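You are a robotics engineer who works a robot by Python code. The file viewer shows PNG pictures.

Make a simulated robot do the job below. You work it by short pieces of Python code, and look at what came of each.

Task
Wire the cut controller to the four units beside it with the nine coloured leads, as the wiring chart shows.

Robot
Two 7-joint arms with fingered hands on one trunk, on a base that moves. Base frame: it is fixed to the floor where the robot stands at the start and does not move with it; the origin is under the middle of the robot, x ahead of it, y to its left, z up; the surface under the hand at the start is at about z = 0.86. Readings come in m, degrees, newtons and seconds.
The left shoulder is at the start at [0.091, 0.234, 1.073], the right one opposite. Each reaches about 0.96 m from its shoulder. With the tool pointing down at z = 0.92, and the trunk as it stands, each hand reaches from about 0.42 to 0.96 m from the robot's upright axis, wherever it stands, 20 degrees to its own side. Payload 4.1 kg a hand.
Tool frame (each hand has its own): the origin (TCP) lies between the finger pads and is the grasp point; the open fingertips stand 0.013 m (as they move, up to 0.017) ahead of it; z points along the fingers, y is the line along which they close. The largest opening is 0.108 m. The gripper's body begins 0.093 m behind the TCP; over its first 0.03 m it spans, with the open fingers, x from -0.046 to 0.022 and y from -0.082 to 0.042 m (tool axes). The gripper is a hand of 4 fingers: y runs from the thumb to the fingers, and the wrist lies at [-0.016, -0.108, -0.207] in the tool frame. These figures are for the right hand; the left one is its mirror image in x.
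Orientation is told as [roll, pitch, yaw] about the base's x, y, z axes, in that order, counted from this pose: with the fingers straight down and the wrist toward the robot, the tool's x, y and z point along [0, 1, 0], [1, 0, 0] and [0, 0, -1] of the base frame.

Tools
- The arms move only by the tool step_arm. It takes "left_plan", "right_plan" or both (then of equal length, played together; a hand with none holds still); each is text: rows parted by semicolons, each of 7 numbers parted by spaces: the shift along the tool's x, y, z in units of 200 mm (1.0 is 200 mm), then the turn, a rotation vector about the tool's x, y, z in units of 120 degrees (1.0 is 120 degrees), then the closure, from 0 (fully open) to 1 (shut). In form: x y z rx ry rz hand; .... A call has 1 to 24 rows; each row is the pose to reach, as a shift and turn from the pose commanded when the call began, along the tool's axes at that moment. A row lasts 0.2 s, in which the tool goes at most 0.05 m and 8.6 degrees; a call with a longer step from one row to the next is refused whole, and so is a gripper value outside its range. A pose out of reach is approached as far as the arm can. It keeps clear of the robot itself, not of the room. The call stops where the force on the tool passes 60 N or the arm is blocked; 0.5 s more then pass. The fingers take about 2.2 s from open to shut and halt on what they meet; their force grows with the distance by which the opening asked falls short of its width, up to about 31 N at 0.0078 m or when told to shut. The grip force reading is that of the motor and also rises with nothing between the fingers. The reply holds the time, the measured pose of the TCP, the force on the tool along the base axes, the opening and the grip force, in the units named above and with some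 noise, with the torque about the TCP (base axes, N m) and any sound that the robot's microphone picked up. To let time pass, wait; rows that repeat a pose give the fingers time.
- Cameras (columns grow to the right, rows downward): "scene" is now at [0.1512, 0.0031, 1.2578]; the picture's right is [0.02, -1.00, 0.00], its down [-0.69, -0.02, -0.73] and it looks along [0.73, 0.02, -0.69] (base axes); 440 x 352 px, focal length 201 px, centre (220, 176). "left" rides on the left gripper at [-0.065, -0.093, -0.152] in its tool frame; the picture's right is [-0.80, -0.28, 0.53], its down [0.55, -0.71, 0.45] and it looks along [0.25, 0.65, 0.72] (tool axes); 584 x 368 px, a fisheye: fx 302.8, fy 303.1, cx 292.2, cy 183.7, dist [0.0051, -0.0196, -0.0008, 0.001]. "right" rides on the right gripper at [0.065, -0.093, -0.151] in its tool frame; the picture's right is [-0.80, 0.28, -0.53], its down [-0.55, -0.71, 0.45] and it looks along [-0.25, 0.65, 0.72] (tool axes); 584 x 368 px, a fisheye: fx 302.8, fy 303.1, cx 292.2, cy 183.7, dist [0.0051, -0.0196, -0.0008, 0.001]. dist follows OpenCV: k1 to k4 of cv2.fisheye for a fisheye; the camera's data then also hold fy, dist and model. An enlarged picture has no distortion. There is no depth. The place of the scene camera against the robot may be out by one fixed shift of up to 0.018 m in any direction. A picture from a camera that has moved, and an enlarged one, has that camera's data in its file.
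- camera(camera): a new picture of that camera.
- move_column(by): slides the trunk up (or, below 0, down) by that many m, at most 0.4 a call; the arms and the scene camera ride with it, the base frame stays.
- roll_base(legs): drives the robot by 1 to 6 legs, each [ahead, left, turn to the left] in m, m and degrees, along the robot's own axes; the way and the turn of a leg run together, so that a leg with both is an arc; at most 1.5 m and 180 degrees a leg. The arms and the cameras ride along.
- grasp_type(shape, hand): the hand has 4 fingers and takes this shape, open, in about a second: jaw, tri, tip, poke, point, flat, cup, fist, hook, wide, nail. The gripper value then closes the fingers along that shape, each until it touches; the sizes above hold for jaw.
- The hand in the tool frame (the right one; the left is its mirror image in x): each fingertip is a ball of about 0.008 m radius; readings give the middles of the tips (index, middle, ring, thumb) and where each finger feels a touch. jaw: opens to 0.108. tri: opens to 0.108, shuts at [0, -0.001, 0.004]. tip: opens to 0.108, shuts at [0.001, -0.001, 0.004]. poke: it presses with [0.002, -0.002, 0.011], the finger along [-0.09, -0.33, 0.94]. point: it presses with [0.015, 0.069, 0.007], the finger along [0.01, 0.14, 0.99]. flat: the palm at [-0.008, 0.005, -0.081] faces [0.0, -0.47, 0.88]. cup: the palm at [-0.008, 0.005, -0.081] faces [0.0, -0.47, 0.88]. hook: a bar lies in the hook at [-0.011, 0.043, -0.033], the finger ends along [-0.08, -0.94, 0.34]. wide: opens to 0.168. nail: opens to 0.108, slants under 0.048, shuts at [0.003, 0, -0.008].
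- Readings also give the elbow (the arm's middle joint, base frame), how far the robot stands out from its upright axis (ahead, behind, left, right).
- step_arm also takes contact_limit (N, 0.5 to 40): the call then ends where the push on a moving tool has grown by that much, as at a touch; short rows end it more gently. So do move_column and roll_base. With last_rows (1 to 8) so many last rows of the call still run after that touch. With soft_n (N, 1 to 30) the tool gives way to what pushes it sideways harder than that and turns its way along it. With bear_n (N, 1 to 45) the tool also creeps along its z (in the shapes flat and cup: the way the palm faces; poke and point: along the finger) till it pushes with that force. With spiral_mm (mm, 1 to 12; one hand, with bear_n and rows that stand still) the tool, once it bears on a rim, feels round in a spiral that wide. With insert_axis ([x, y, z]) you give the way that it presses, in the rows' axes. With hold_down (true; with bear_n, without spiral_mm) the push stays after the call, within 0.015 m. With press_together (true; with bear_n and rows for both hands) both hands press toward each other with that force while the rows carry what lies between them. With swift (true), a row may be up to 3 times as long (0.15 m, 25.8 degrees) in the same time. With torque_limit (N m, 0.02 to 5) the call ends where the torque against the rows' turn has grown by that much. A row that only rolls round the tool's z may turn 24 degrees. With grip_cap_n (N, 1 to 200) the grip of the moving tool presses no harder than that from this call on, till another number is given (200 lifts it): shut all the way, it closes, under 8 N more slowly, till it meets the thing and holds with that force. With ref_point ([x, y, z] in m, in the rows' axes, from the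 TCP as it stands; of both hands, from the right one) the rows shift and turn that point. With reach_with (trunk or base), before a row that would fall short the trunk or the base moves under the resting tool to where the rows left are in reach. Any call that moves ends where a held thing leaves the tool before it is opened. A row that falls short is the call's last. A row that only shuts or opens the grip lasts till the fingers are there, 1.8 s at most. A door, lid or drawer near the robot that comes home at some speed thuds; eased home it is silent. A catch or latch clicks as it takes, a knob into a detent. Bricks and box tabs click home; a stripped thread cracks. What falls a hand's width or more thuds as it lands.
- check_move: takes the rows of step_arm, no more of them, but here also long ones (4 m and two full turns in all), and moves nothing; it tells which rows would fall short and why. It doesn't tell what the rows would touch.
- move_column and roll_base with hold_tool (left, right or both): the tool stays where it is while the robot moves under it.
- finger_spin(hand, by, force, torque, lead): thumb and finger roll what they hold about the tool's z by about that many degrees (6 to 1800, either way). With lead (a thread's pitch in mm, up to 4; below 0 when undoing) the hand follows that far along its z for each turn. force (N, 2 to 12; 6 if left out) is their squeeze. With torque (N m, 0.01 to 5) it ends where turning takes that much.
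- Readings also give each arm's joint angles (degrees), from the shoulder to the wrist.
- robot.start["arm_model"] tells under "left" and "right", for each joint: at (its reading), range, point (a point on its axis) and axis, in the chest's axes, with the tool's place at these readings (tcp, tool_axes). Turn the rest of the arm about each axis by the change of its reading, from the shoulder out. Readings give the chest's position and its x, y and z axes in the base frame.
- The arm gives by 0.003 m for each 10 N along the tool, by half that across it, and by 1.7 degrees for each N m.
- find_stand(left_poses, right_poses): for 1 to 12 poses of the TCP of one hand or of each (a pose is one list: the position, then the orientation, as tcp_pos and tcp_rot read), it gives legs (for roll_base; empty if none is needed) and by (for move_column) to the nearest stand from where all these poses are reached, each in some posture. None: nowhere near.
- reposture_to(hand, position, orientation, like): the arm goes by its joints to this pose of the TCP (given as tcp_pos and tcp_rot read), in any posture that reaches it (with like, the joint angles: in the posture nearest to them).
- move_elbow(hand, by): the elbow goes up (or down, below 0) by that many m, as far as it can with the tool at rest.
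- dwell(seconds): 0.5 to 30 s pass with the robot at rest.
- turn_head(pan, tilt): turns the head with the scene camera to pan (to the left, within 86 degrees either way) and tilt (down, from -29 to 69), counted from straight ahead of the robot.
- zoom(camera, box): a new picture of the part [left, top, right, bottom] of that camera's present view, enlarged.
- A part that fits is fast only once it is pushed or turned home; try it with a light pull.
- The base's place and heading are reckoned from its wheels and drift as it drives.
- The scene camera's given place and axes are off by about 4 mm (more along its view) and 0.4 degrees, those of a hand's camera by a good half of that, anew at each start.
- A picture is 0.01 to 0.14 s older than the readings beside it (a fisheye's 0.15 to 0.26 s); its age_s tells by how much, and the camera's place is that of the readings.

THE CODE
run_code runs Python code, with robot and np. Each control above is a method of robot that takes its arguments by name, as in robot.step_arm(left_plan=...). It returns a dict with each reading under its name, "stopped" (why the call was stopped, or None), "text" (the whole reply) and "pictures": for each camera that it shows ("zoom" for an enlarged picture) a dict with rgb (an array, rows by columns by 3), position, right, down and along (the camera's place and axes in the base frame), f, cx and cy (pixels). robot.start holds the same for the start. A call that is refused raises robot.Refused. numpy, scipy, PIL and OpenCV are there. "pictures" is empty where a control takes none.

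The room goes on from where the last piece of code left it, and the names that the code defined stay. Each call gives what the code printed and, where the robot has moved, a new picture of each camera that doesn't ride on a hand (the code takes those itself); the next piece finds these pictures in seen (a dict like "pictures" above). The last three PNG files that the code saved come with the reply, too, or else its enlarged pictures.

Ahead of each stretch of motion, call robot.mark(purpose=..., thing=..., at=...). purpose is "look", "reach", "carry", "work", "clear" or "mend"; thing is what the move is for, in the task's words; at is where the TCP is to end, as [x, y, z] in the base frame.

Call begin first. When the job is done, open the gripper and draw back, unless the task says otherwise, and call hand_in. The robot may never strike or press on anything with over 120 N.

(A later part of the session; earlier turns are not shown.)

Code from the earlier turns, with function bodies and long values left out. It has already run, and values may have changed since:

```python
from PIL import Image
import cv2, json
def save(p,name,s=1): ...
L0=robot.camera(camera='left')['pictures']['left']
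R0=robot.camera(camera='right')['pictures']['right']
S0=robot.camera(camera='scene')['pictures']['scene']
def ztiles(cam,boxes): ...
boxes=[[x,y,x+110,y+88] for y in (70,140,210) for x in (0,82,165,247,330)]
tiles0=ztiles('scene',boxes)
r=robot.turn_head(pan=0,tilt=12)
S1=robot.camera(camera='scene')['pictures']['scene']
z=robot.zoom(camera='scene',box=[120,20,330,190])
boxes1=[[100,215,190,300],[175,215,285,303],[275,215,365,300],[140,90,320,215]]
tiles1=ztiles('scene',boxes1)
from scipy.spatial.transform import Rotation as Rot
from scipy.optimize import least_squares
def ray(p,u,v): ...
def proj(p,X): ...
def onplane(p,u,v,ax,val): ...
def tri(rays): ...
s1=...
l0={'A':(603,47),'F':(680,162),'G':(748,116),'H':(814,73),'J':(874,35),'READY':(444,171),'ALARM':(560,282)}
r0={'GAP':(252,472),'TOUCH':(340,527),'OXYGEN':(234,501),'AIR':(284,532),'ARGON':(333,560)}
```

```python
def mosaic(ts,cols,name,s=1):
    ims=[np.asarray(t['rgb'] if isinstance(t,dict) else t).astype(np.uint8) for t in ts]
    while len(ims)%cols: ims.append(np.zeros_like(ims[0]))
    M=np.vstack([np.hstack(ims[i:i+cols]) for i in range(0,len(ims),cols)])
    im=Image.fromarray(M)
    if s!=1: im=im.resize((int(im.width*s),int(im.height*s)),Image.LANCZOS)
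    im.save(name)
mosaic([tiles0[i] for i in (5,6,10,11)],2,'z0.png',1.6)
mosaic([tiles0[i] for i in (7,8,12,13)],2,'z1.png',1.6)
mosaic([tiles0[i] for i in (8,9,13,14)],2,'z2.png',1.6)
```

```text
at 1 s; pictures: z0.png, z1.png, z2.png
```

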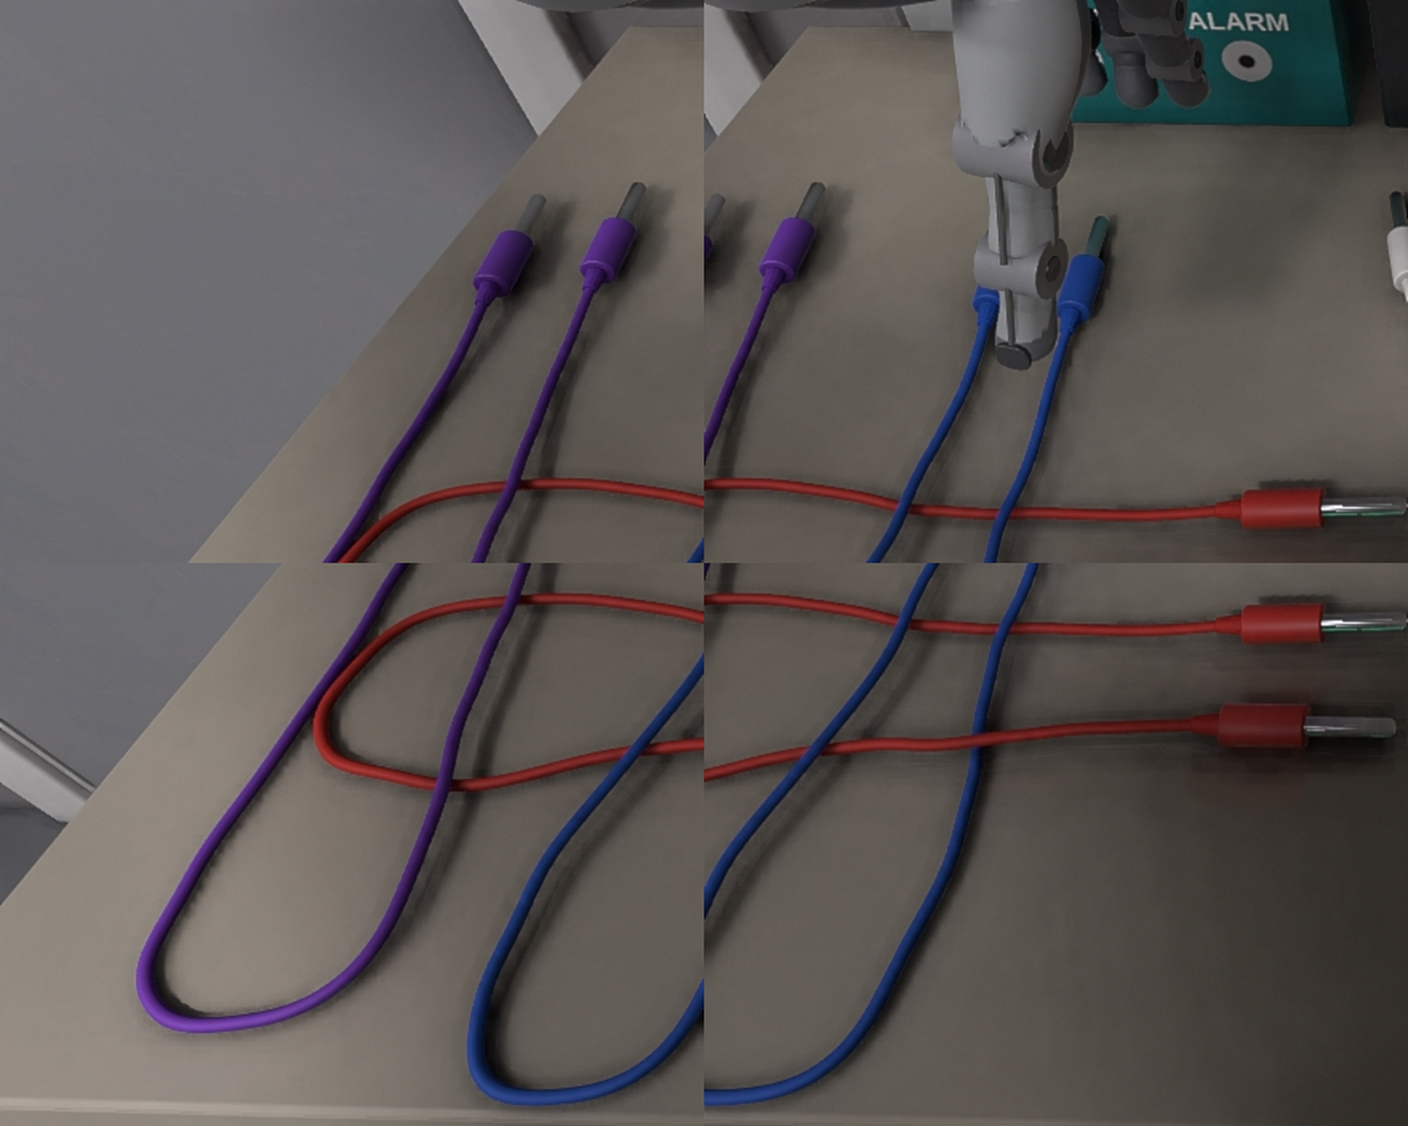

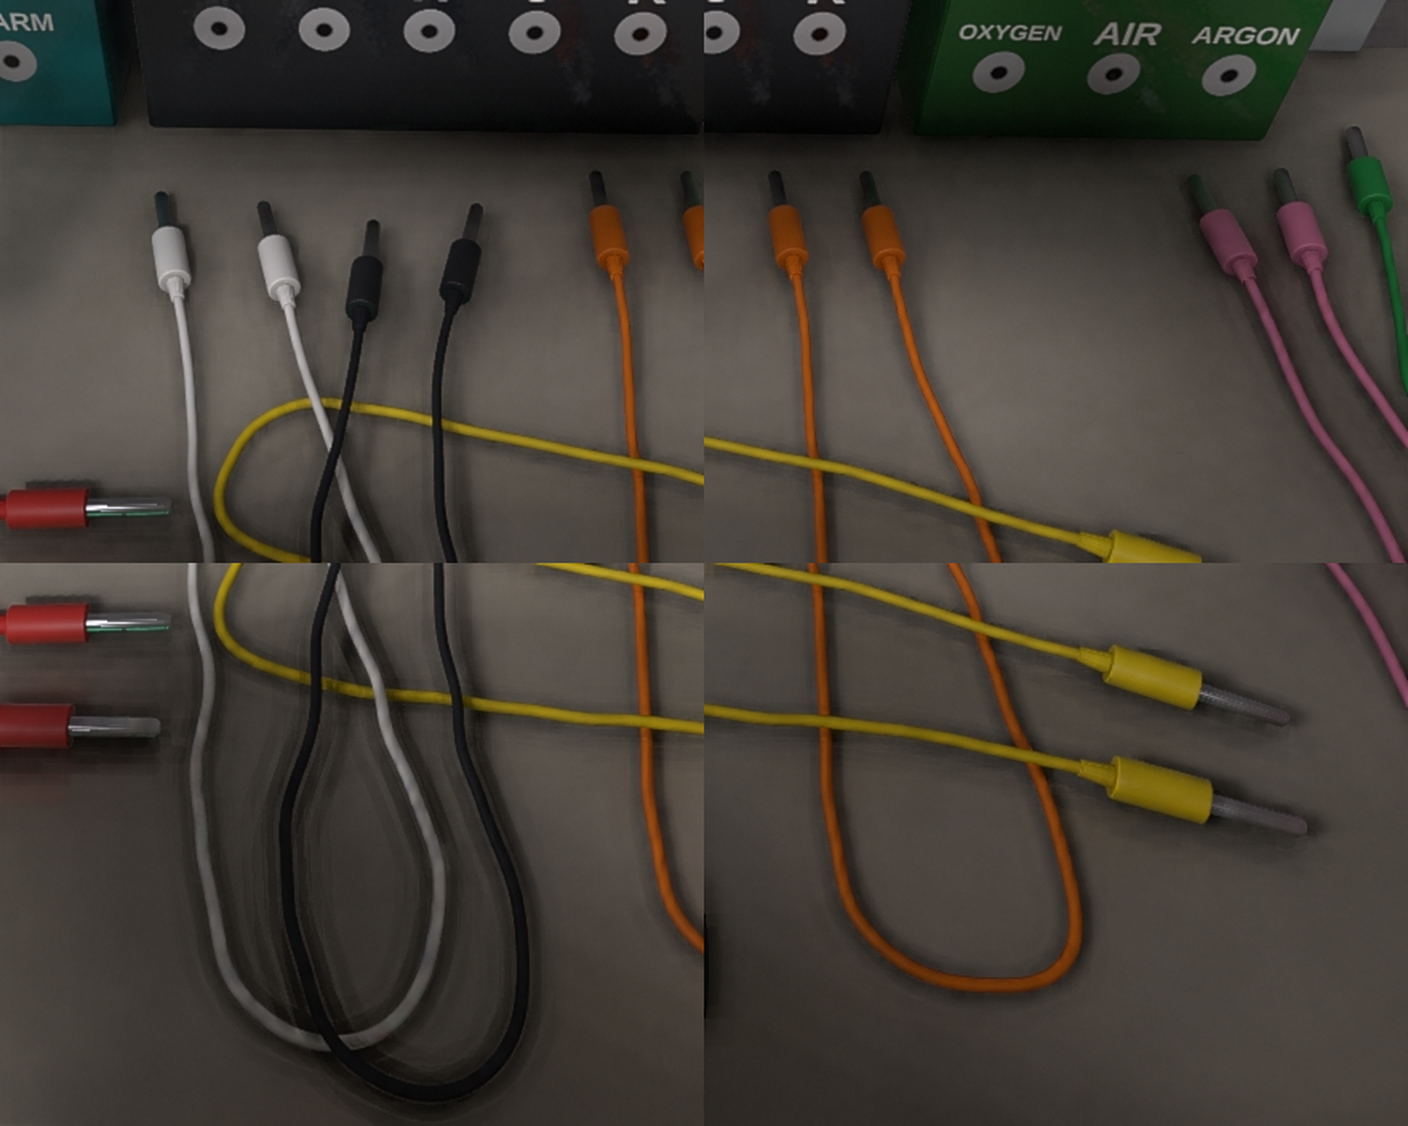

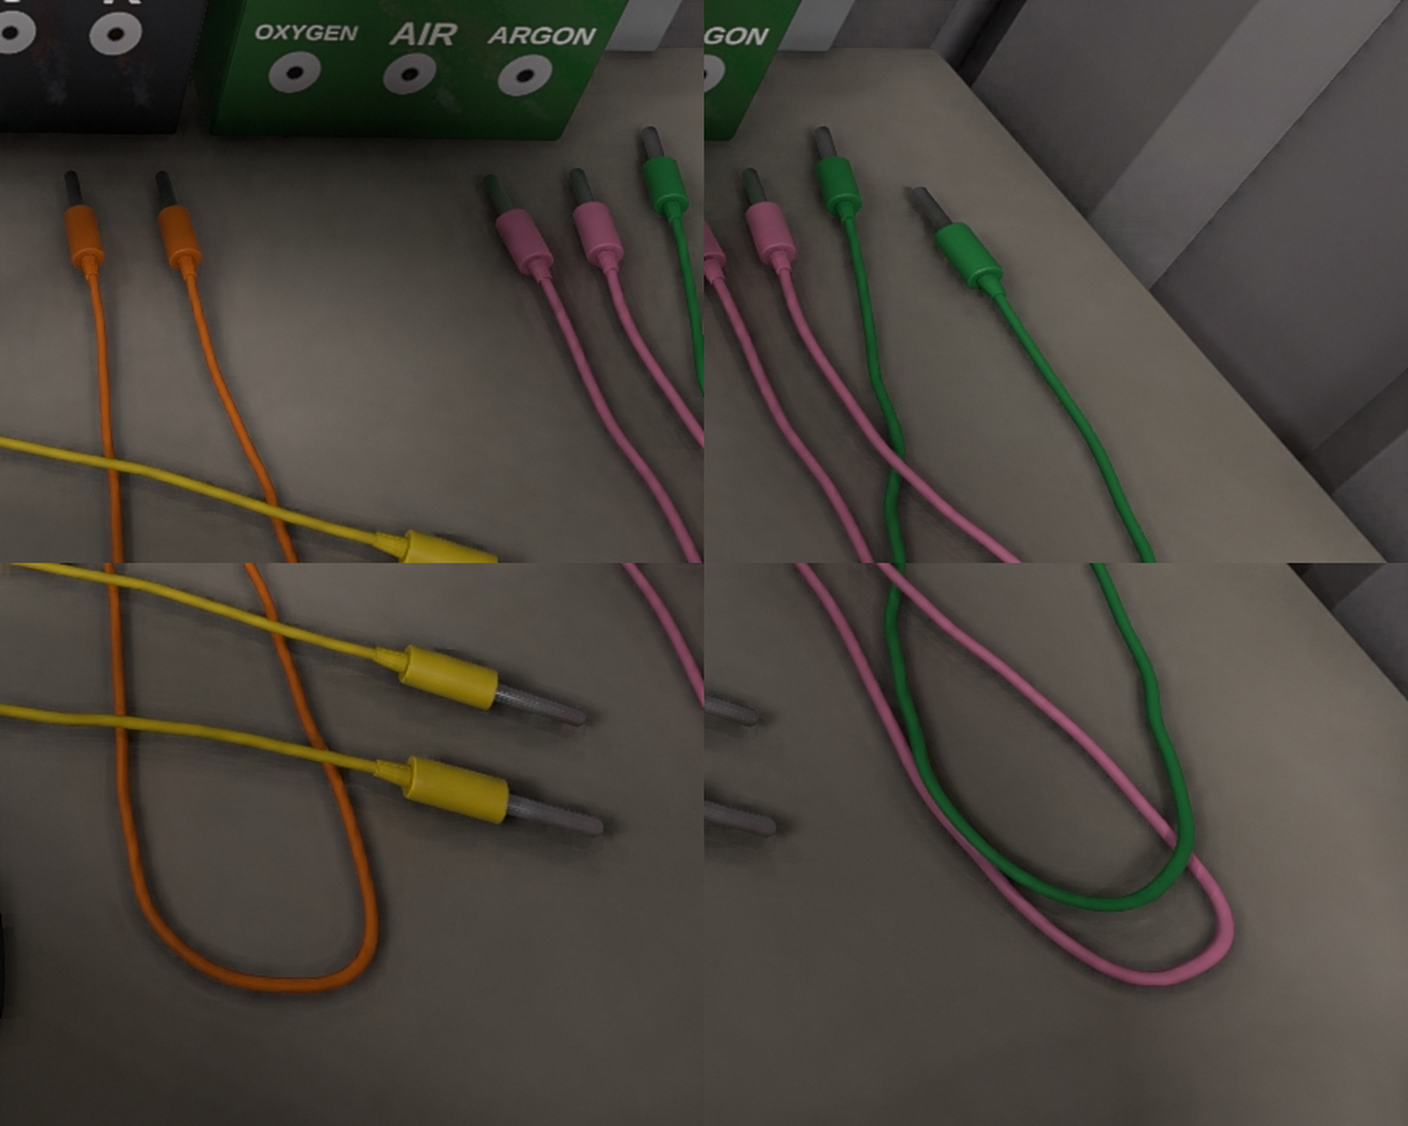

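```python
AM=robot.start['arm_model']
R0m=np.array([[0,1,0],[1,0,0],[0,0,-1.]]).T  # columns = tool axes in base at zero rpy
def rpy2R(rpy): return Rot.from_euler('xyz',rpy,degrees=True).as_matrix()@R0m
def R2rpy(R): return Rot.from_matrix(R@R0m.T).as_euler('xyz',degrees=True)
def chest(rd): return np.array(rd['chest position']),np.array(rd['chest axes']).T
def fk(h,q,rd,full=False):
    m=AM[h]; R=np.eye(3); t=np.zeros(3); pts=[]
    for i in range(7):
        p=np.array(m['point'][i]); a=np.array(m['axis'][i]); a=a/np.linalg.norm(a)
        pts.append(R@p+t)
        Ri=Rot.from_rotvec(a*np.radians(q[i]-m['at'][i])).as_matrix()
        t=t+R@(p-Ri@p); R=R@Ri
    c,C=chest(rd)
    P=c+C@(R@np.array(m['tcp'])+t); Rt=C@R@np.array(m['tool_axes']).T
    if full: return P,Rt,[c+C@x for x in pts]
    return P,Rt
def ik(h,P,R,q0,rd,w=0.02):
    rg=np.array(AM[h]['range']); mid=rg.mean(1); hw=(rg[:,1]-rg[:,0])/2
    def f(q):
        p,r=fk(h,q,rd)
        return np.r_[(p-P)*100,Rot.from_matrix(r@R.T).as_rotvec()*20,w*((q-mid)/hw)**3*5]
    s=least_squares(f,np.clip(q0,rg[:,0]+1,rg[:,1]-1),bounds=(rg[:,0],rg[:,1]),max_nfev=60)
    return s.x,np.linalg.norm(s.fun[:6]),np.min(np.minimum(s.x-rg[:,0],rg[:,1]-s.x))
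rd=r
for h in ('left','right'):
    print(fk(h,rd[h+'_joint angles'],rd)[0],rd[h+'_tcp_pos'])
def gripR(h,cfg,alpha,yaw=0,roll=0):
    # plug along base +x (yawed). cfg 'I': index side toward the pin, 'R': ring side toward the pin
    a=np.radians(alpha); z=np.array([np.sin(a),0,-np.cos(a)]); fw=np.array([np.cos(a),0,np.sin(a)])
    s=(1 if h=='right' else -1)*(1 if cfg=='I' else -1)
    x=s*fw; y=np.cross(z,x)
    return Rot.from_euler('z',yaw,degrees=True).as_matrix()@Rot.from_euler('x',roll,degrees=True).as_matrix()@np.c_[x,y,z]
rng=np.random.default_rng(0)
for cfg in 'IR':
  for al in (20,35,50):
    print(cfg,al)
    for P,yaw in [([.55,-.4,.87],0),([.63,-.3,1.0],0),([.63,-.2,.91],0),([.63,0.0,.91],0),([.63,.08,1.0],0),([.37,-.2,.87],-100)]:
        best=None
        for k in range(4):
            rg=np.array(AM['right']['range']); q0=rng.uniform(rg[:,0]*.6,rg[:,1]*.7)
            q,e,m=ik('right',np.array(P),gripR('right',cfg,al,yaw),q0,rd)
            if best is None or (e<0.05,m)>(best[1]<0.05,best[2]): best=(q,e,m)
        print('  ',P,np.round(best[0]),round(best[1],2),round(best[2]),fk('right',best[0],rd,True)[2][3])
```

```text
[0.4542 0.1669 0.9804] [0.4585, 0.1676, 0.9796]
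[ 0.5942 -0.3315  1.3105] [0.5985, -0.3301, 1.3097]
I 20
   [0.55, -0.4, 0.87] [  92.   81.  -94.  117. -116.   95.  -28.] 0.0 20 [ 0.2878 -0.5462  1.1808]
   [0.63, -0.3, 1.0] [ 120.   64. -111.   98.  -96.   93.  -34.] 0.0 22 [ 0.3423 -0.4358  1.2891]
   [0.63, -0.2, 0.91] [  51.  -21.   10.   96.  -67. -115.   72.] 0.0 0 [ 0.344  -0.0662  0.8347]
   [0.63, 0.0, 0.91] [  92.  -23.  147.    2.  164. -115.  129.] 14.81 0 [ 0.396  -0.0135  0.9937]
   [0.63, 0.08, 1.0] [ 137.    8. -117.   80.  122.  -88.  172.] 0.0 0 [ 0.3519 -0.0662  1.3158]
   [0.37, -0.2, 0.87] [ 132.   38. -147.  116.  164.  -71.  172.] 19.97 0 [ 0.3749 -0.2754  1.3396]
I 35
   [0.55, -0.4, 0.87] [  97.   82. -103.  126. -128.   91.  -11.] 0.0 18 [ 0.2789 -0.5478  1.192 ]
   [0.63, -0.3, 1.0] [  58.  -15.   20.  108.  -64. -107.   62.] 0.0 8 [ 0.3834 -0.0966  0.863 ]
   [0.63, -0.2, 0.91] [  41.  -16.   -3.  105.  -60. -112.   84.] 0.0 3 [ 0.3191 -0.1002  0.7898]
   [0.63, 0.0, 0.91] [106. -17. 147.   2.   4. 115. -45.] 12.24 0 [ 0.4133 -0.0221  1.0833]
   [0.63, 0.08, 1.0] [ 130.   11. -112.   68.  -79.   94.   -9.] 0.0 21 [ 0.3838 -0.094   1.2929]
   [0.37, -0.2, 0.87] [103.  49. -98. 124. 141. -92. -76.] 0.0 20 [ 0.4263 -0.3743  1.203 ]
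I 50
   [0.55, -0.4, 0.87] [ 19.  -2.   8. 132. -39. -96.  81.] 0.0 12 [ 0.2259 -0.2199  0.7035]
   [0.63, -0.3, 1.0] [  47.  -10.    8.  117.  -55. -104.   76.] 0.0 11 [ 0.3565 -0.1357  0.8095]
   [0.63, -0.2, 0.91] [  33.  -11.  -13.  112.  -57. -104.   98.] 0.0 11 [ 0.2873 -0.1382  0.7505]
   [0.63, 0.0, 0.91] [ 39. -21. -21. 111. 111. 114. -85.] 0.0 1 [ 0.2916 -0.0657  0.7872]
   [0.63, 0.08, 1.0] [  54.  -23.  -30.   83.  -56. -115.  121.] 3.42 0 [ 0.3318 -0.0313  0.8504]
   [0.37, -0.2, 0.87] [ 104.   39. -119.  103.  -44.   99.   90.] 0.0 16 [ 0.4509 -0.3186  1.1842]
R 20
   [0.55, -0.4, 0.87] [ 43.  93. -53.  96. -45.  55.  81.] 0.0 48 [ 0.1776 -0.6081  1.1008]
   [0.63, -0.3, 1.0] [ 81.  82. -74.  87. -47.  62.  98.] 0.0 53 [ 0.2805 -0.5585  1.1533]
   [0.63, -0.2, 0.91] [ 50.  57. -27. 115.  89. -76. -38.] 0.0 29 [ 0.3372 -0.511   0.9655]
   [0.63, 0.0, 0.91] [ 72.  42. -52.  90. -93.  64. 141.] 0.0 31 [ 0.4357 -0.397   1.0237]
   [0.63, 0.08, 1.0] [ 92.  40. -65. 106.  85. -58.  -8.] 0.0 38 [ 0.4543 -0.3443  1.1374]
   [0.37, -0.2, 0.87] [145. -23. 147. 144. -69. -59. -93.] 7.46 0 [0.279  0.0649 1.2471]
R 35
   [0.55, -0.4, 0.87] [ 28.  99. -45. 106. -37.  37.  64.] 0.0 38 [ 0.1346 -0.6144  1.1154]
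   [0.63, -0.3, 1.0] [ 62.  84. -50.  96. -60.  53.  99.] 0.0 48 [ 0.2497 -0.5822  1.109 ]
   [0.63, -0.2, 0.91] [ 51.  69. -40. 126.  78. -53. -36.] 0.0 18 [ 0.2968 -0.5546  1.0142]
   [0.63, 0.0, 0.91] [ 73.  49. -65. 122.  55. -54.  -6.] 0.0 22 [ 0.4195 -0.4305  1.0374]
   [0.63, 0.08, 1.0] [ 71.  26. -42. 114.  56. -81. -14.] 0.0 30 [ 0.4588 -0.3033  0.985 ]
   [0.37, -0.2, 0.87] [ 127.   33. -118.  139.  -97.   86.  -59.] 0.0 5 [ 0.3976 -0.2375  1.3156]
R 50
   [0.55, -0.4, 0.87] [ -4.  85.  -5. 108. -54.  35.  64.] 0.0 36 [ 0.0884 -0.6207  1.0159]
   [0.63, -0.3, 1.0] [ 39.  77. -19. 103. -77.  51.  99.] 0.0 41 [ 0.2321 -0.5901  1.0241]
   [0.63, -0.2, 0.91] [  35.   55.  -15.  111. -105.   60.  113.] 0.0 33 [ 0.2829 -0.525   0.9016]
   [0.63, 0.0, 0.91] [  44.   20.  -16.  112. -138.   81.  122.] 0.0 26 [ 0.3731 -0.3202  0.8216]
   [0.63, 0.08, 1.0] [ 82.  40. -67. 122.  40. -61.   3.] 0.0 22 [ 0.4537 -0.3615  1.0747]
   [0.37, -0.2, 0.87] [ 129.   21. -123.  132.  -90.   88.  -66.] 0.0 12 [ 0.3979 -0.1582  1.3041]
at 1 s; pictures: none, as the robot has not moved
```

```python
# hand camera enlargements from the start poses, for calibration
zL0=ztiles('left',[[270,0,420,100],[190,50,330,170],[380,0,500,80]])
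zR0=ztiles('right',[[90,210,200,300],[0,120,110,240]])
rd0=r
robot.mark(purpose='look',thing='leads and sockets',at=[0.4584,0.1678,0.9795])
r=robot.turn_head(pan=0,tilt=38)
robot.mark(purpose='reach',thing='plug of a lead',at=[0.4584,0.1678,0.9795])
r=robot.grasp_type(shape='tip',hand='left')
print(r['text'])
save(robot.camera(camera='left')['pictures']['left'],'l.png',2)
save(robot.zoom(camera='scene',box=[70,100,190,220])['pictures']['zoom'],'z1.png',2)
mosaic(zL0+zR0[:1],2,'z2.png',1)
```

```text
time_s: 3.6
left_tcp_pos: [0.4585, 0.1676, 0.9797]
left_tcp_rot: [-0.1, 0.1, 0.0]
left_ft_force: [-0.6, -0.9, -0.2]
left_wrist_torque: [-0.01, 0.02, -0.01]
left_finger_gap: 0.1004
left_gripper_force: 0.0
left_shape: tip
left_fingertips: [[-0.0007, 0.0606, 0.0032], [0.0099, -0.0027, -0.045], [0.0267, -0.0073, -0.0561], [0.0068, -0.0609, 0.0023]]
left_joint angles: [78.7, 67.1, -42.9, 133.3, -103.9, 100.5, -101.3]
left_elbow: [0.3576, 0.5065, 1.1267]
right_tcp_pos: [0.5984, -0.3301, 1.3097]
right_tcp_rot: [-0.1, 0.2, 0.0]
right_ft_force: [-0.6, 0.1, -0.1]
right_wrist_torque: [-0.01, 0.01, 0.0]
right_finger_gap: 0.1076
right_gripper_force: 0.1
right_shape: jaw
right_fingertips: [[0.0092, 0.0612, 0.0042], [-0.0101, 0.0613, 0.0039], [-0.0277, 0.0624, 0.0002], [-0.0069, -0.0615, 0.0028]]
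right_joint angles: [154.5, 10.7, 121.0, 89.6, 65.8, 78.2, 119.7]
right_elbow: [0.2585, -0.1114, 1.4133]
trunk travel left (down, up): [-0.563, 0.377]
robot x, y, heading: [0.0021, -0.0002, 0.2]
stands out: [0.681, 0.289, 0.586, 0.428]
chest position: [0.0036, 0.001, 1.0557]
chest axes: [[1.0, 0.0, -0.0035], [0.0, 1.0, -0.0008], [0.0035, 0.0008, 1.0]]
head pan, tilt: [0.1, 37.9]
at 5 s; pictures: scene, l.png, z1.png, z2.png
```

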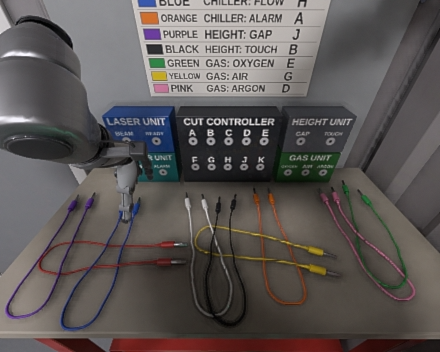

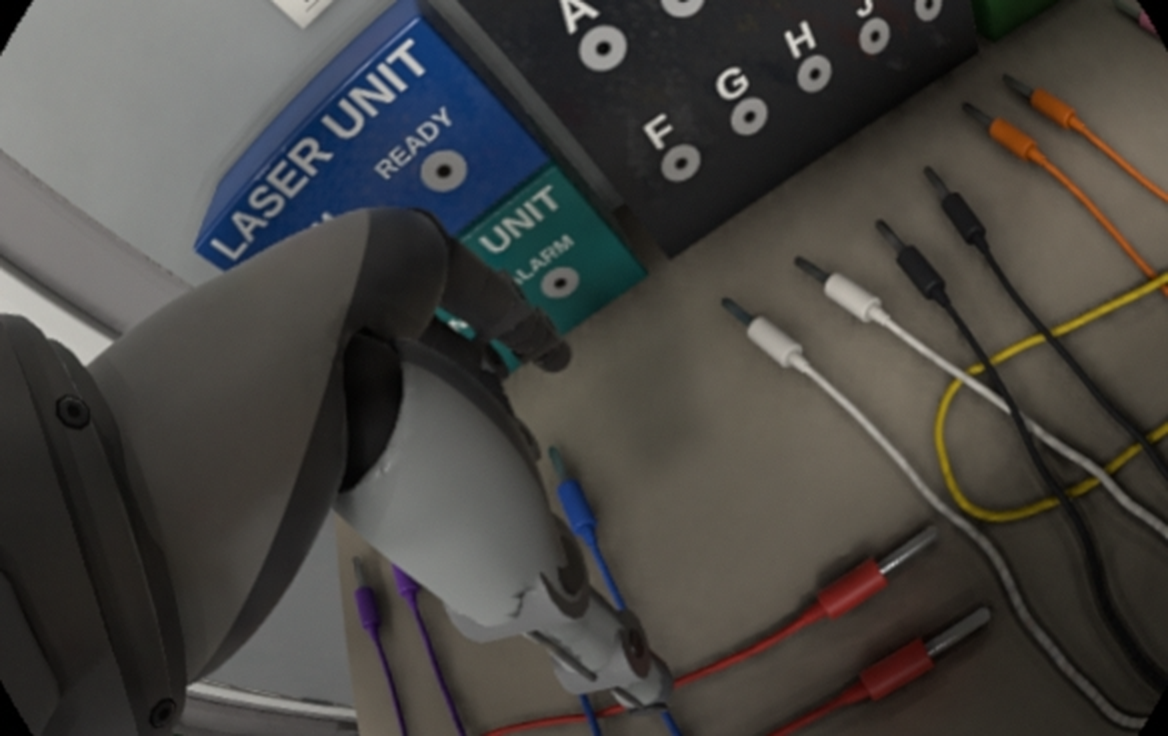

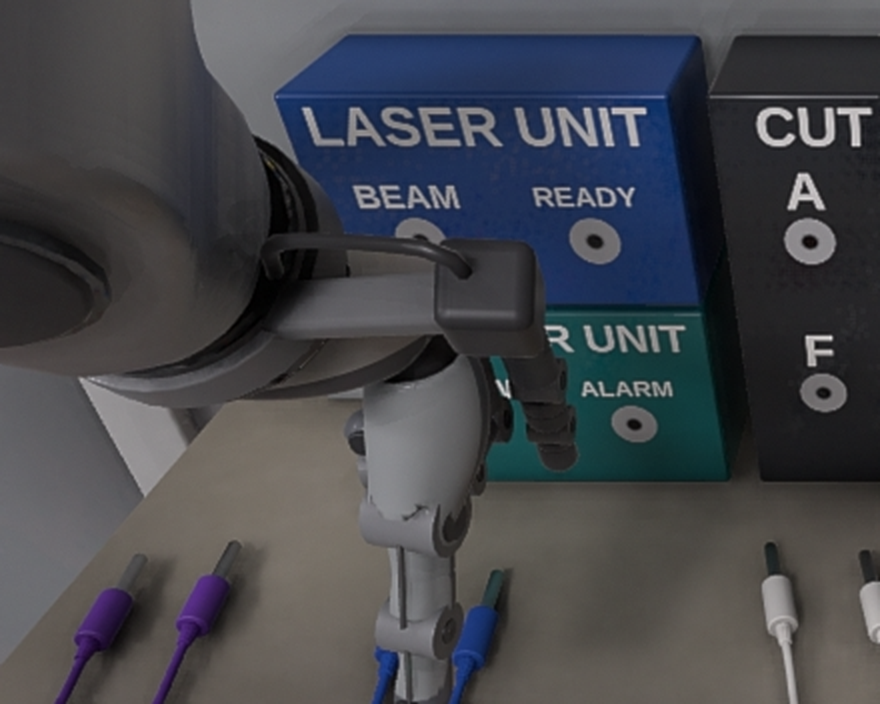

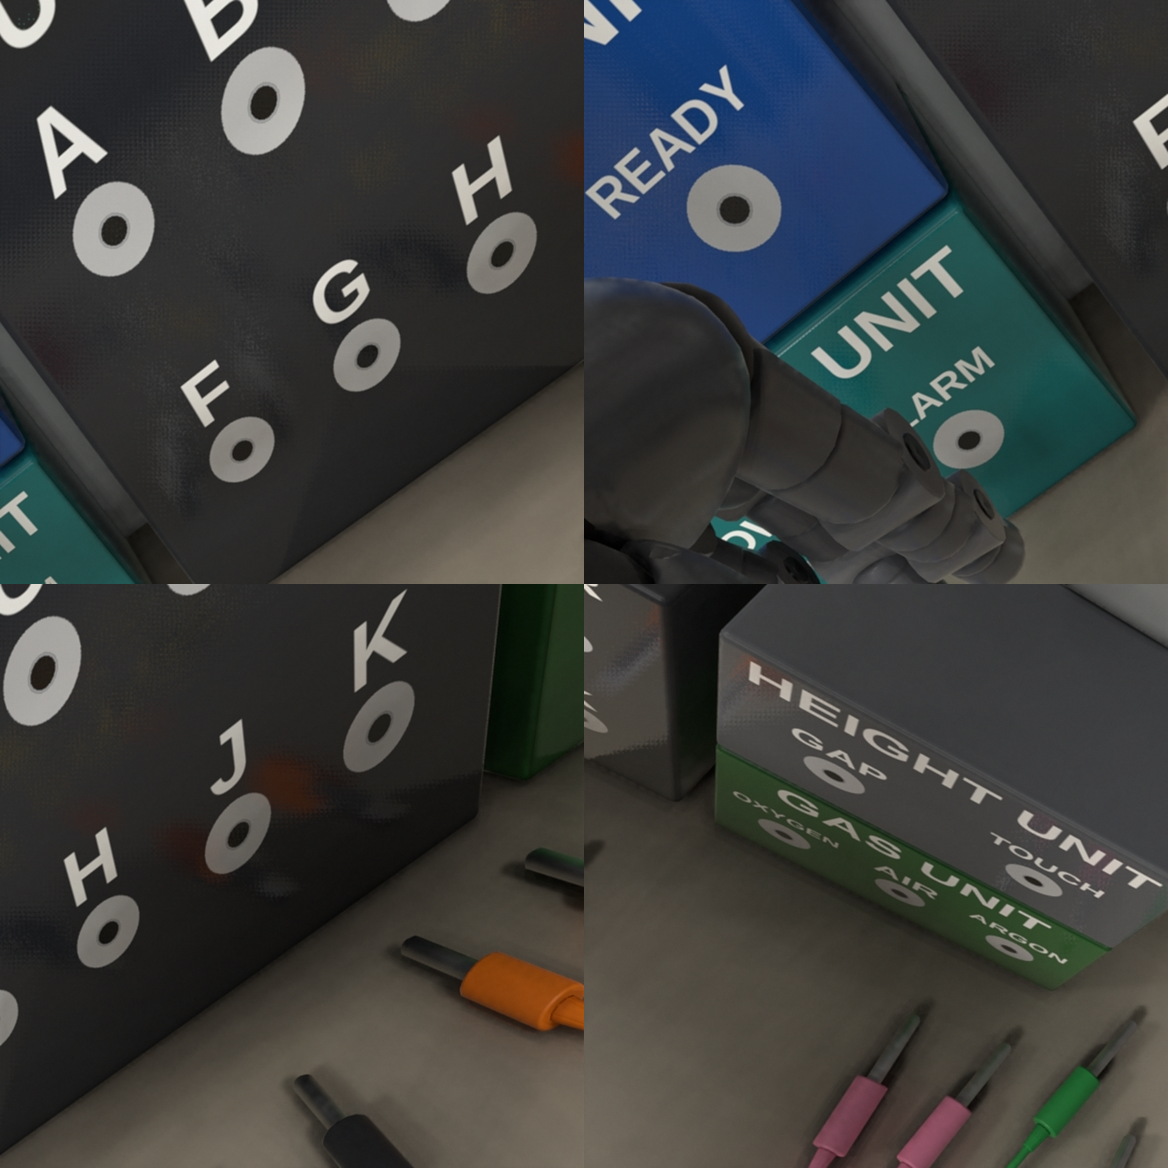

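```python
def projN(p,X):
    d=np.atleast_2d(X)-p['position']; c=np.c_[d@p['right'],d@p['down'],d@p['along']]
    if p.get('model')=='fisheye':
        r=np.hypot(c[:,0],c[:,1]); t=np.arctan2(r,c[:,2]); k=p['dist']
        td=t*(1+k[0]*t**2+k[1]*t**4+k[2]*t**6+k[3]*t**8)
        return np.c_[p['cx']+p['f']*td*c[:,0]/r,p['cy']+p['fy']*td*c[:,1]/r]
    return np.c_[p['cx']+p['f']*c[:,0]/c[:,2],p['cy']+p.get('fy',p['f'])*c[:,1]/c[:,2]]
PIXOFF=0.5  # pixel i covers [i,i+1]
def sample(p,X,gray=True):
    uv=(projN(p,X.reshape(-1,3))-PIXOFF).astype(np.float32).reshape(X.shape[0],X.shape[1],2)
    im=np.asarray(p['rgb']).astype(np.float32)
    if gray: im=im.min(2)
    return cv2.remap(im,uv[...,0],uv[...,1],cv2.INTER_LINEAR,borderMode=cv2.BORDER_CONSTANT,borderValue=float('nan'))
def findring(p,X,search=0.014,R=0.012):
    st=0.0004; n=int((search+R+0.004)/st); g=np.arange(-n,n+1)*st
    P=np.array(X)+np.stack(np.broadcast_arrays(0*g[None,:],-g[None,:],-g[:,None]),-1)
    im=sample(p,P)
    if np.isnan(im[n,n]): return None
    im=np.nan_to_num(im,nan=np.nanmedian(im))
    m=int((R+0.003)/st); gg=np.arange(-m,m+1)*st; rr=np.hypot(gg[None],gg[:,None])
    T=((rr<R)&(rr>0.0038)).astype(np.float32)
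    cc=cv2.matchTemplate(im.astype(np.float32),T,cv2.TM_CCOEFF_NORMED)
    i,j=np.unravel_index(np.argmax(cc),cc.shape); sc=cc[i,j]
    if sc<0.45: return None
    C=P[i+m,j+m]
    for it in range(2):
        th=np.linspace(0,2*np.pi,72,endpoint=False); rs=np.arange(R-0.002,R+0.002,0.0001)
        Q=C+rs[None,:,None]*np.c_[0*th,np.cos(th),np.sin(th)][:,None,:]
        s=sample(p,Q); ok=~np.isnan(s).any(1); s=np.nan_to_num(s)
        hi=s[:,:6].mean(1); lo=s[:,-6:].mean(1); con=hi-lo
        ok&=con>0.5*np.percentile(con[ok],70) if ok.any() else False
        if ok.sum()<30: return None
        fr=((s-lo[:,None])/np.maximum(con,1)[:,None]).clip(0,1).sum(1)*0.0001+rs[0]-0.00005
        A=np.c_[np.cos(th),np.sin(th),np.ones(72)]
        f=least_squares(lambda x:(A[ok]@x-fr[ok])*1000,[0,0,R],loss='cauchy',f_scale=0.12,x_scale=1e-3)
        C=C+np.array([0,f.x[0],f.x[1]]); inl=(np.abs(f.fun)<0.3).sum()
    if inl<34: return None
    return projN(p,C)[0],C,f.x[2],inl,sc
SOCK={}
for k,(i,a,b) in s1.items(): SOCK[k]=onplane(tiles1[i],a/2,b/2,0,0.645)
SOCK['FLOW']=SOCK['ALARM']+(SOCK['BEAM']-SOCK['READY'])
OBS=[]
def addobs(p,cam,tcpR=None,corr=None,search=0.014,names=None,verbose=True):
    out=[]
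    pc=corr(p) if corr else p
    for k,X in SOCK.items():
        if names and k not in names: continue
        if (X-pc['position'])@pc['along']<0.03: continue
        uv=proj(pc,X); H,W=p['rgb'].shape[:2]
        if not(5<uv[0]<W-5 and 5<uv[1]<H-5): continue
        f=findring(pc,X,search)
        if f is None: continue
        OBS.append(dict(cam=cam,p={a:b for a,b in p.items() if a!='rgb'},k=k,uv=f[0],R=tcpR,inl=f[3]))
        out.append((k,np.round((f[1]-X)[1:]*1000,1).tolist(),round(f[2]*1000,2),int(f[3])))
    if verbose: print(cam,out)
tiles2=ztiles('scene',[[95,105,185,185],[175,105,285,190],[275,105,365,185]])
for t in tiles0[1:4]+tiles1[:3]+tiles2: addobs(t,'scene')
for t in zL0: addobs(t,'left',rpy2R(rd0['left_tcp_rot']))
for t in zR0: addobs(t,'right',rpy2R(rd0['right_tcp_rot']),search=0.03)
print({k:v for k,v in zL0[0].items() if k!='rgb'})
```

```text
scene [('READY', [0.1, -3.2], np.float64(11.81), 72), ('ALARM', [-0.1, -2.8], np.float64(11.86), 70)]
scene [('ALARM', [0.0, -2.8], np.float64(11.92), 43), ('A', [-0.0, -2.8], np.float64(11.84), 72), ('B', [-0.1, -2.9], np.float64(11.84), 72), ('C', [-0.3, -2.9], np.float64(11.83), 72), ('D', [-0.3, -3.0], np.float64(11.83), 72), ('E', [-0.3, -2.9], np.float64(11.85), 61), ('F', [-0.1, -3.0], np.float64(11.87), 72), ('G', [-0.2, -2.8], np.float64(11.86), 71), ('H', [-0.2, -2.7], np.float64(11.88), 71), ('J', [-0.3, -2.8], np.float64(11.88), 72), ('K', [-0.3, -2.9], np.float64(11.87), 72)]
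scene [('D', [-0.3, -3.0], np.float64(11.84), 61), ('E', [-0.3, -2.9], np.float64(11.84), 71), ('J', [-0.2, -2.8], np.float64(11.93), 43), ('K', [-0.3, -2.9], np.float64(11.87), 72), ('GAP', [-0.4, -2.9], np.float64(11.77), 72), ('TOUCH', [-0.5, -3.0], np.float64(11.77), 72), ('OXYGEN', [-0.4, -2.8], np.float64(11.82), 70), ('AIR', [-0.4, -2.7], np.float64(11.83), 70), ('ARGON', [-0.7, -2.8], np.float64(11.85), 70)]
scene [('BEAM', [-0.3, -0.1], np.float64(11.81), 72), ('READY', [-0.1, -0.3], np.float64(11.8), 72), ('ALARM', [-0.2, 0.0], np.float64(11.86), 72), ('A', [-0.0, 0.1], np.float64(11.82), 72), ('F', [-0.1, -0.1], np.float64(11.85), 64)]
scene [('A', [-0.0, 0.1], np.float64(11.84), 72), ('B', [-0.2, -0.0], np.float64(11.83), 72), ('C', [-0.3, -0.1], np.float64(11.83), 72), ('D', [-0.2, -0.2], np.float64(11.84), 71), ('E', [-0.2, -0.1], np.float64(11.86), 72), ('F', [-0.1, -0.1], np.float64(11.85), 72), ('G', [-0.2, 0.0], np.float64(11.85), 72), ('H', [-0.1, 0.1], np.float64(11.84), 72), ('J', [-0.2, 0.0], np.float64(11.83), 72), ('K', [-0.1, -0.1], np.float64(11.84), 72)]
scene [('GAP', [-0.1, -0.1], np.float64(11.76), 72), ('TOUCH', [-0.1, -0.2], np.float64(11.77), 72), ('OXYGEN', [-0.1, -0.0], np.float64(11.8), 72), ('AIR', [-0.1, 0.1], np.float64(11.8), 72), ('ARGON', [-0.3, -0.0], np.float64(11.82), 72)]
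scene [('READY', [0.1, -2.7], np.float64(11.86), 72), ('ALARM', [-0.0, -2.4], np.float64(11.86), 72)]
scene [('A', [0.0, -2.3], np.float64(11.85), 71), ('B', [-0.1, -2.4], np.float64(11.85), 72), ('C', [-0.2, -2.5], np.float64(11.85), 72), ('D', [-0.2, -2.6], np.float64(11.85), 72), ('E', [-0.2, -2.5], np.float64(11.83), 72), ('F', [-0.1, -2.5], np.float64(11.87), 72), ('G', [-0.2, -2.4], np.float64(11.87), 71), ('H', [-0.1, -2.3], np.float64(11.89), 72), ('J', [-0.2, -2.4], np.float64(11.89), 72), ('K', [-0.2, -2.5], np.float64(11.88), 72)]
scene [('GAP', [-0.2, -2.5], np.float64(11.78), 72), ('TOUCH', [-0.3, -2.6], np.float64(11.77), 72), ('OXYGEN', [-0.3, -2.4], np.float64(11.82), 72), ('AIR', [-0.3, -2.3], np.float64(11.81), 72), ('ARGON', [-0.5, -2.4], np.float64(11.85), 69)]
left [('A', [0.8, -3.6], np.float64(11.86), 72), ('B', [0.2, -3.8], np.float64(11.86), 72), ('F', [0.6, -4.4], np.float64(11.89), 72), ('G', [0.0, -4.3], np.float64(11.89), 72), ('H', [-0.3, -4.2], np.float64(11.89), 72)]
left [('READY', [1.7, -4.0], np.float64(11.87), 72), ('ALARM', [1.4, -4.3], np.float64(11.93), 72)]
left [('C', [-0.4, -3.9], np.float64(11.88), 63), ('H', [-0.4, -4.4], np.float64(11.92), 72), ('J', [-1.0, -4.5], np.float64(11.92), 72), ('K', [-1.5, -4.6], np.float64(11.9), 72)]
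right [('GAP', [8.2, -22.5], np.float64(12.16), 72), ('TOUCH', [5.1, -22.6], np.float64(12.18), 72), ('OXYGEN', [8.9, -25.4], np.float64(12.11), 72), ('AIR', [7.0, -25.4], np.float64(12.1), 72), ('ARGON', [4.9, -25.5], np.float64(12.12), 72)]
right [('A', [18.9, -22.2], np.float64(12.13), 72), ('B', [17.1, -22.3], np.float64(12.16), 72), ('C', [15.3, -22.4], np.float64(12.17), 72), ('D', [13.5, -22.5], np.float64(12.18), 72), ('E', [11.8, -22.4], np.float64(12.19), 72), ('F', [18.6, -24.8], np.float64(12.11), 72), ('G', [16.8, -24.6], np.float64(12.11), 72), ('H', [15.3, -24.6], np.float64(12.11), 72), ('J', [13.5, -24.6], np.float64(12.11), 72), ('K', [11.9, -24.8], np.float64(12.13), 72)]
{'position': array([0.3658, 0.1027, 1.1302]), 'right': array([-0.2862, -0.7986, -0.5294]), 'down': array([-0.7063,  0.5492, -0.4468]), 'along': array([ 0.6476,  0.246 , -0.7212]), 'f': 962.6, 'cx': 80.7, 'cy': 789.6, 'age_s': 0.21}
at 7 s; pictures: 041_zoom.png, 042_zoom.png, 043_zoom.png
```

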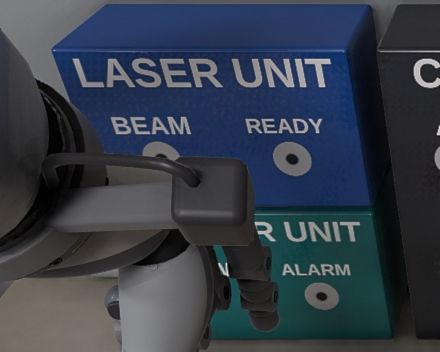

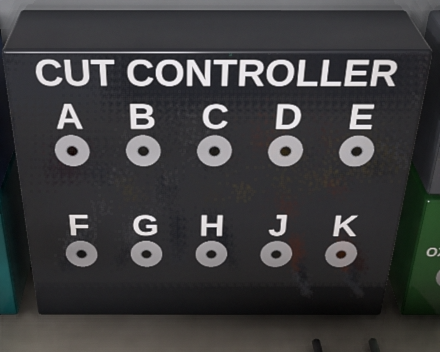

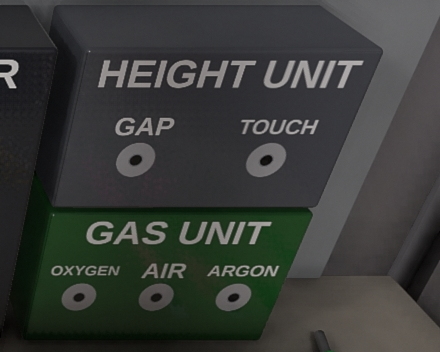

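```python
NAMES=list(SOCK.keys())
CAL={c:np.zeros(6) for c in ('scene','left','right')}; CAL['shift']=np.zeros(3); PL=np.array([0.645,0,0.])
def corrp(p,cam,cal=None):
    cal=cal or CAL
    C=np.c_[p['right'],p['down'],p['along']]; c=cal[cam]
    C2=C@Rot.from_rotvec(c[3:]).as_matrix()
    q=dict(p); q['position']=np.array(p['position'])+C@c[:3]+(cal['shift'] if cam=='scene' else 0)
    q['right'],q['down'],q['along']=C2.T
    return q
EXTRA=[]  # functions (cal,pl,socks)->residual list
def BA(verbose=True):
    global PL
    groups={}
    for o in OBS: groups.setdefault((o['cam'],tuple(o['p']['position']),tuple(o['p']['along']),o['p']['f'],o['p']['cx'],o['p']['cy']),[]).append(o)
    G=[]
    for g in groups.values():
        p=g[0]['p']; idx=[NAMES.index(o['k']) for o in g]
        dist=np.mean([(SOCK[o['k']]-p['position'])@p['along'] for o in g])
        G.append((g[0]['cam'],p,idx,np.array([o['uv'] for o in g]),dist/p['f']*1000,np.array([1. if o['inl']>55 else 0.4 for o in g])))
    def unpack(x):
        cal={'scene':x[0:6]*1e-3,'left':x[6:12]*1e-3,'right':x[12:18]*1e-3,'shift':x[18:21]*1e-3}
        pl=x[21:24]*1e-3; yz=x[24:].reshape(-1,2)*1e-3
        S=np.c_[pl[0]+pl[1]*yz[:,0]+pl[2]*(yz[:,1]-0.95),yz]
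        return cal,pl,S
    def res(x,parts=False):
        cal,pl,S=unpack(x); out=[]
        for cam,p,idx,uv,sc,w in G:
            e=(projN(corrp(p,cam,cal),S[idx])-uv)*sc
            m=(e*w[:,None]).sum(0)/w.sum()
            out.append(np.r_[((e-m)*w[:,None]).ravel()/0.12,m/0.4])
        if parts: return [(g[0],[NAMES[i] for i in g[2]][:3],np.round(o[-2:]*0.4,2),round(float(np.std(o[:-2])*0.12),2)) for g,o in zip(G,out)]
        out+=[x[0:3]/[3,3,5],x[3:6]/5,x[6:9]/2,x[9:12]/3,x[12:15]/2,x[15:18]/3,x[18:21]/8,[x[22]/30,x[23]/2]]
        out.append([(S[NAMES.index('FLOW'),i]-S[NAMES.index('ALARM'),i]-(S[NAMES.index('BEAM'),i]-S[NAMES.index('READY'),i]))*1000/5 for i in (1,2)])
        for f in EXTRA: out.append(f(cal,pl,S))
        return np.concatenate(out)
    x0=np.r_[CAL['scene'],CAL['left'],CAL['right'],CAL['shift'],PL,np.array([SOCK[k][1:] for k in NAMES]).ravel()]*1000
    s=least_squares(res,x0,loss='soft_l1',f_scale=2.0,max_nfev=40)
    cal,pl,S=unpack(s.x); CAL.update(cal); PL=pl
    for k,X in zip(NAMES,S): SOCK[k]=X
    sd=np.sqrt(np.diag(np.linalg.inv(s.jac.T@s.jac)))
    if verbose:
        print({k:np.round(v*1000,1) for k,v in CAL.items()},'plane',PL,'sd',sd[21:26],'cost',s.cost)
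        if verbose>1:
            for t in res(s.x,True): print(t)
            for k in NAMES: print(k,SOCK[k])
BA(2)
```

```text
{'scene': array([-0.4,  1.3, -6. ,  5.1,  0.1, -0.1]), 'left': array([-0.1,  0.5, -0.6, -0.1, -1.2, -1. ]), 'right': array([ 0.5, -0.2,  0.4, -0.6, -0.9, -0.6]), 'shift': array([ 3.5,  2.6, -6.4])} plane [ 0.6384 -0.0004  0.0004] sd [1.9488 2.1389 1.5533 2.3721 2.2665] cost 3.0957645454165066
('scene', ['READY', 'ALARM'], array([-0.06,  0.  ]), 0.01)
('scene', ['ALARM', 'A', 'B'], array([-0.06,  0.03]), 0.01)
('scene', ['D', 'E', 'J'], array([-0.06,  0.03]), 0.01)
('scene', ['BEAM', 'READY', 'ALARM'], array([-0.02,  0.06]), 0.01)
('scene', ['A', 'B', 'C'], array([-0.03,  0.04]), 0.01)
('scene', ['GAP', 'TOUCH', 'OXYGEN'], array([0.03, 0.01]), 0.01)
('scene', ['READY', 'ALARM'], array([ 0.05, -0.04]), 0.01)
('scene', ['A', 'B', 'C'], array([ 0.04, -0.03]), 0.01)
('scene', ['GAP', 'TOUCH', 'OXYGEN'], array([ 0.07, -0.05]), 0.01)
('left', ['A', 'B', 'F'], array([0.  , 0.04]), 0.01)
('left', ['READY', 'ALARM'], array([-0.02,  0.03]), 0.01)
('left', ['C', 'H', 'J'], array([-0.05, -0.04]), 0.01)
('right', ['GAP', 'TOUCH', 'OXYGEN'], array([0.01, 0.03]), 0.02)
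('right', ['A', 'B', 'C'], array([0.03, 0.06]), 0.01)
BEAM [0.6383 0.2556 1.0056]
READY [0.6384 0.1759 1.0056]
ALARM [0.6383 0.176  0.9007]
A [0.6384 0.0772 1.0055]
B [0.6384 0.0293 1.0055]
C [ 0.6385 -0.0186  1.0055]
D [ 0.6385 -0.0665  1.0055]
E [ 0.6385 -0.1143  1.0055]
F [0.6384 0.0772 0.9206]
G [0.6384 0.0293 0.9206]
H [ 0.6384 -0.0186  0.9206]
J [ 0.6384 -0.0665  0.9206]
K [ 0.6385 -0.1144  0.9206]
GAP [ 0.6385 -0.2131  1.0055]
TOUCH [ 0.6386 -0.2929  1.0055]
OXYGEN [ 0.6385 -0.2002  0.9006]
AIR [ 0.6385 -0.2532  0.9006]
ARGON [ 0.6385 -0.3061  0.9006]
FLOW [0.6383 0.2557 0.9007]
at 7 s; pictures: none, as the robot has not moved
```

```python
def zoomat(cam,X,half,base=None):
    # enlarged, corrected picture centred on X; half = half box size in px of the plain view
    if base is None: base=robot.camera(camera=cam)['pictures'][cam]
    u,v=proj(corrp(base,cam),X); H,W=base['rgb'].shape[:2]
    hw=half*(1.25 if cam=='scene' else 1); hh=half
    u=np.clip(u,hw,W-hw); v=np.clip(v,hh,H-hh)
    return robot.zoom(camera=cam,box=[int(round(u-hw)),int(round(v-hh)),int(round(u+hw)),int(round(v+hh))])['pictures']['zoom']
TZ=0.8606
def ortho(p,C,half=0.05,st=0.0002,z=None):
    n=int(half/st); g=np.arange(-n,n+1)*st
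    P=np.array(C)+np.stack(np.broadcast_arrays(-g[:,None],-g[None,:],0*g[None,:]),-1)
    return np.nan_to_num(sample(p,P,gray=False)).astype(np.uint8)
zl=zoomat('left',[0.415,0.105,0.867],50); zs=zoomat('scene',[0.415,0.105,0.867],29)
zl2=zoomat('left',[0.555,0.10,0.867],50)
a=ortho(corrp(zl,'left'),[0.415,0.105,0.8675]); b=ortho(corrp(zs,'scene'),[0.415,0.105,0.8675])
mosaic([a,b],2,'z0.png',1.5)
mosaic([zl,zl2],2,'z1.png',1.3)
```

```text
at 10 s; pictures: z0.png, z1.png
```

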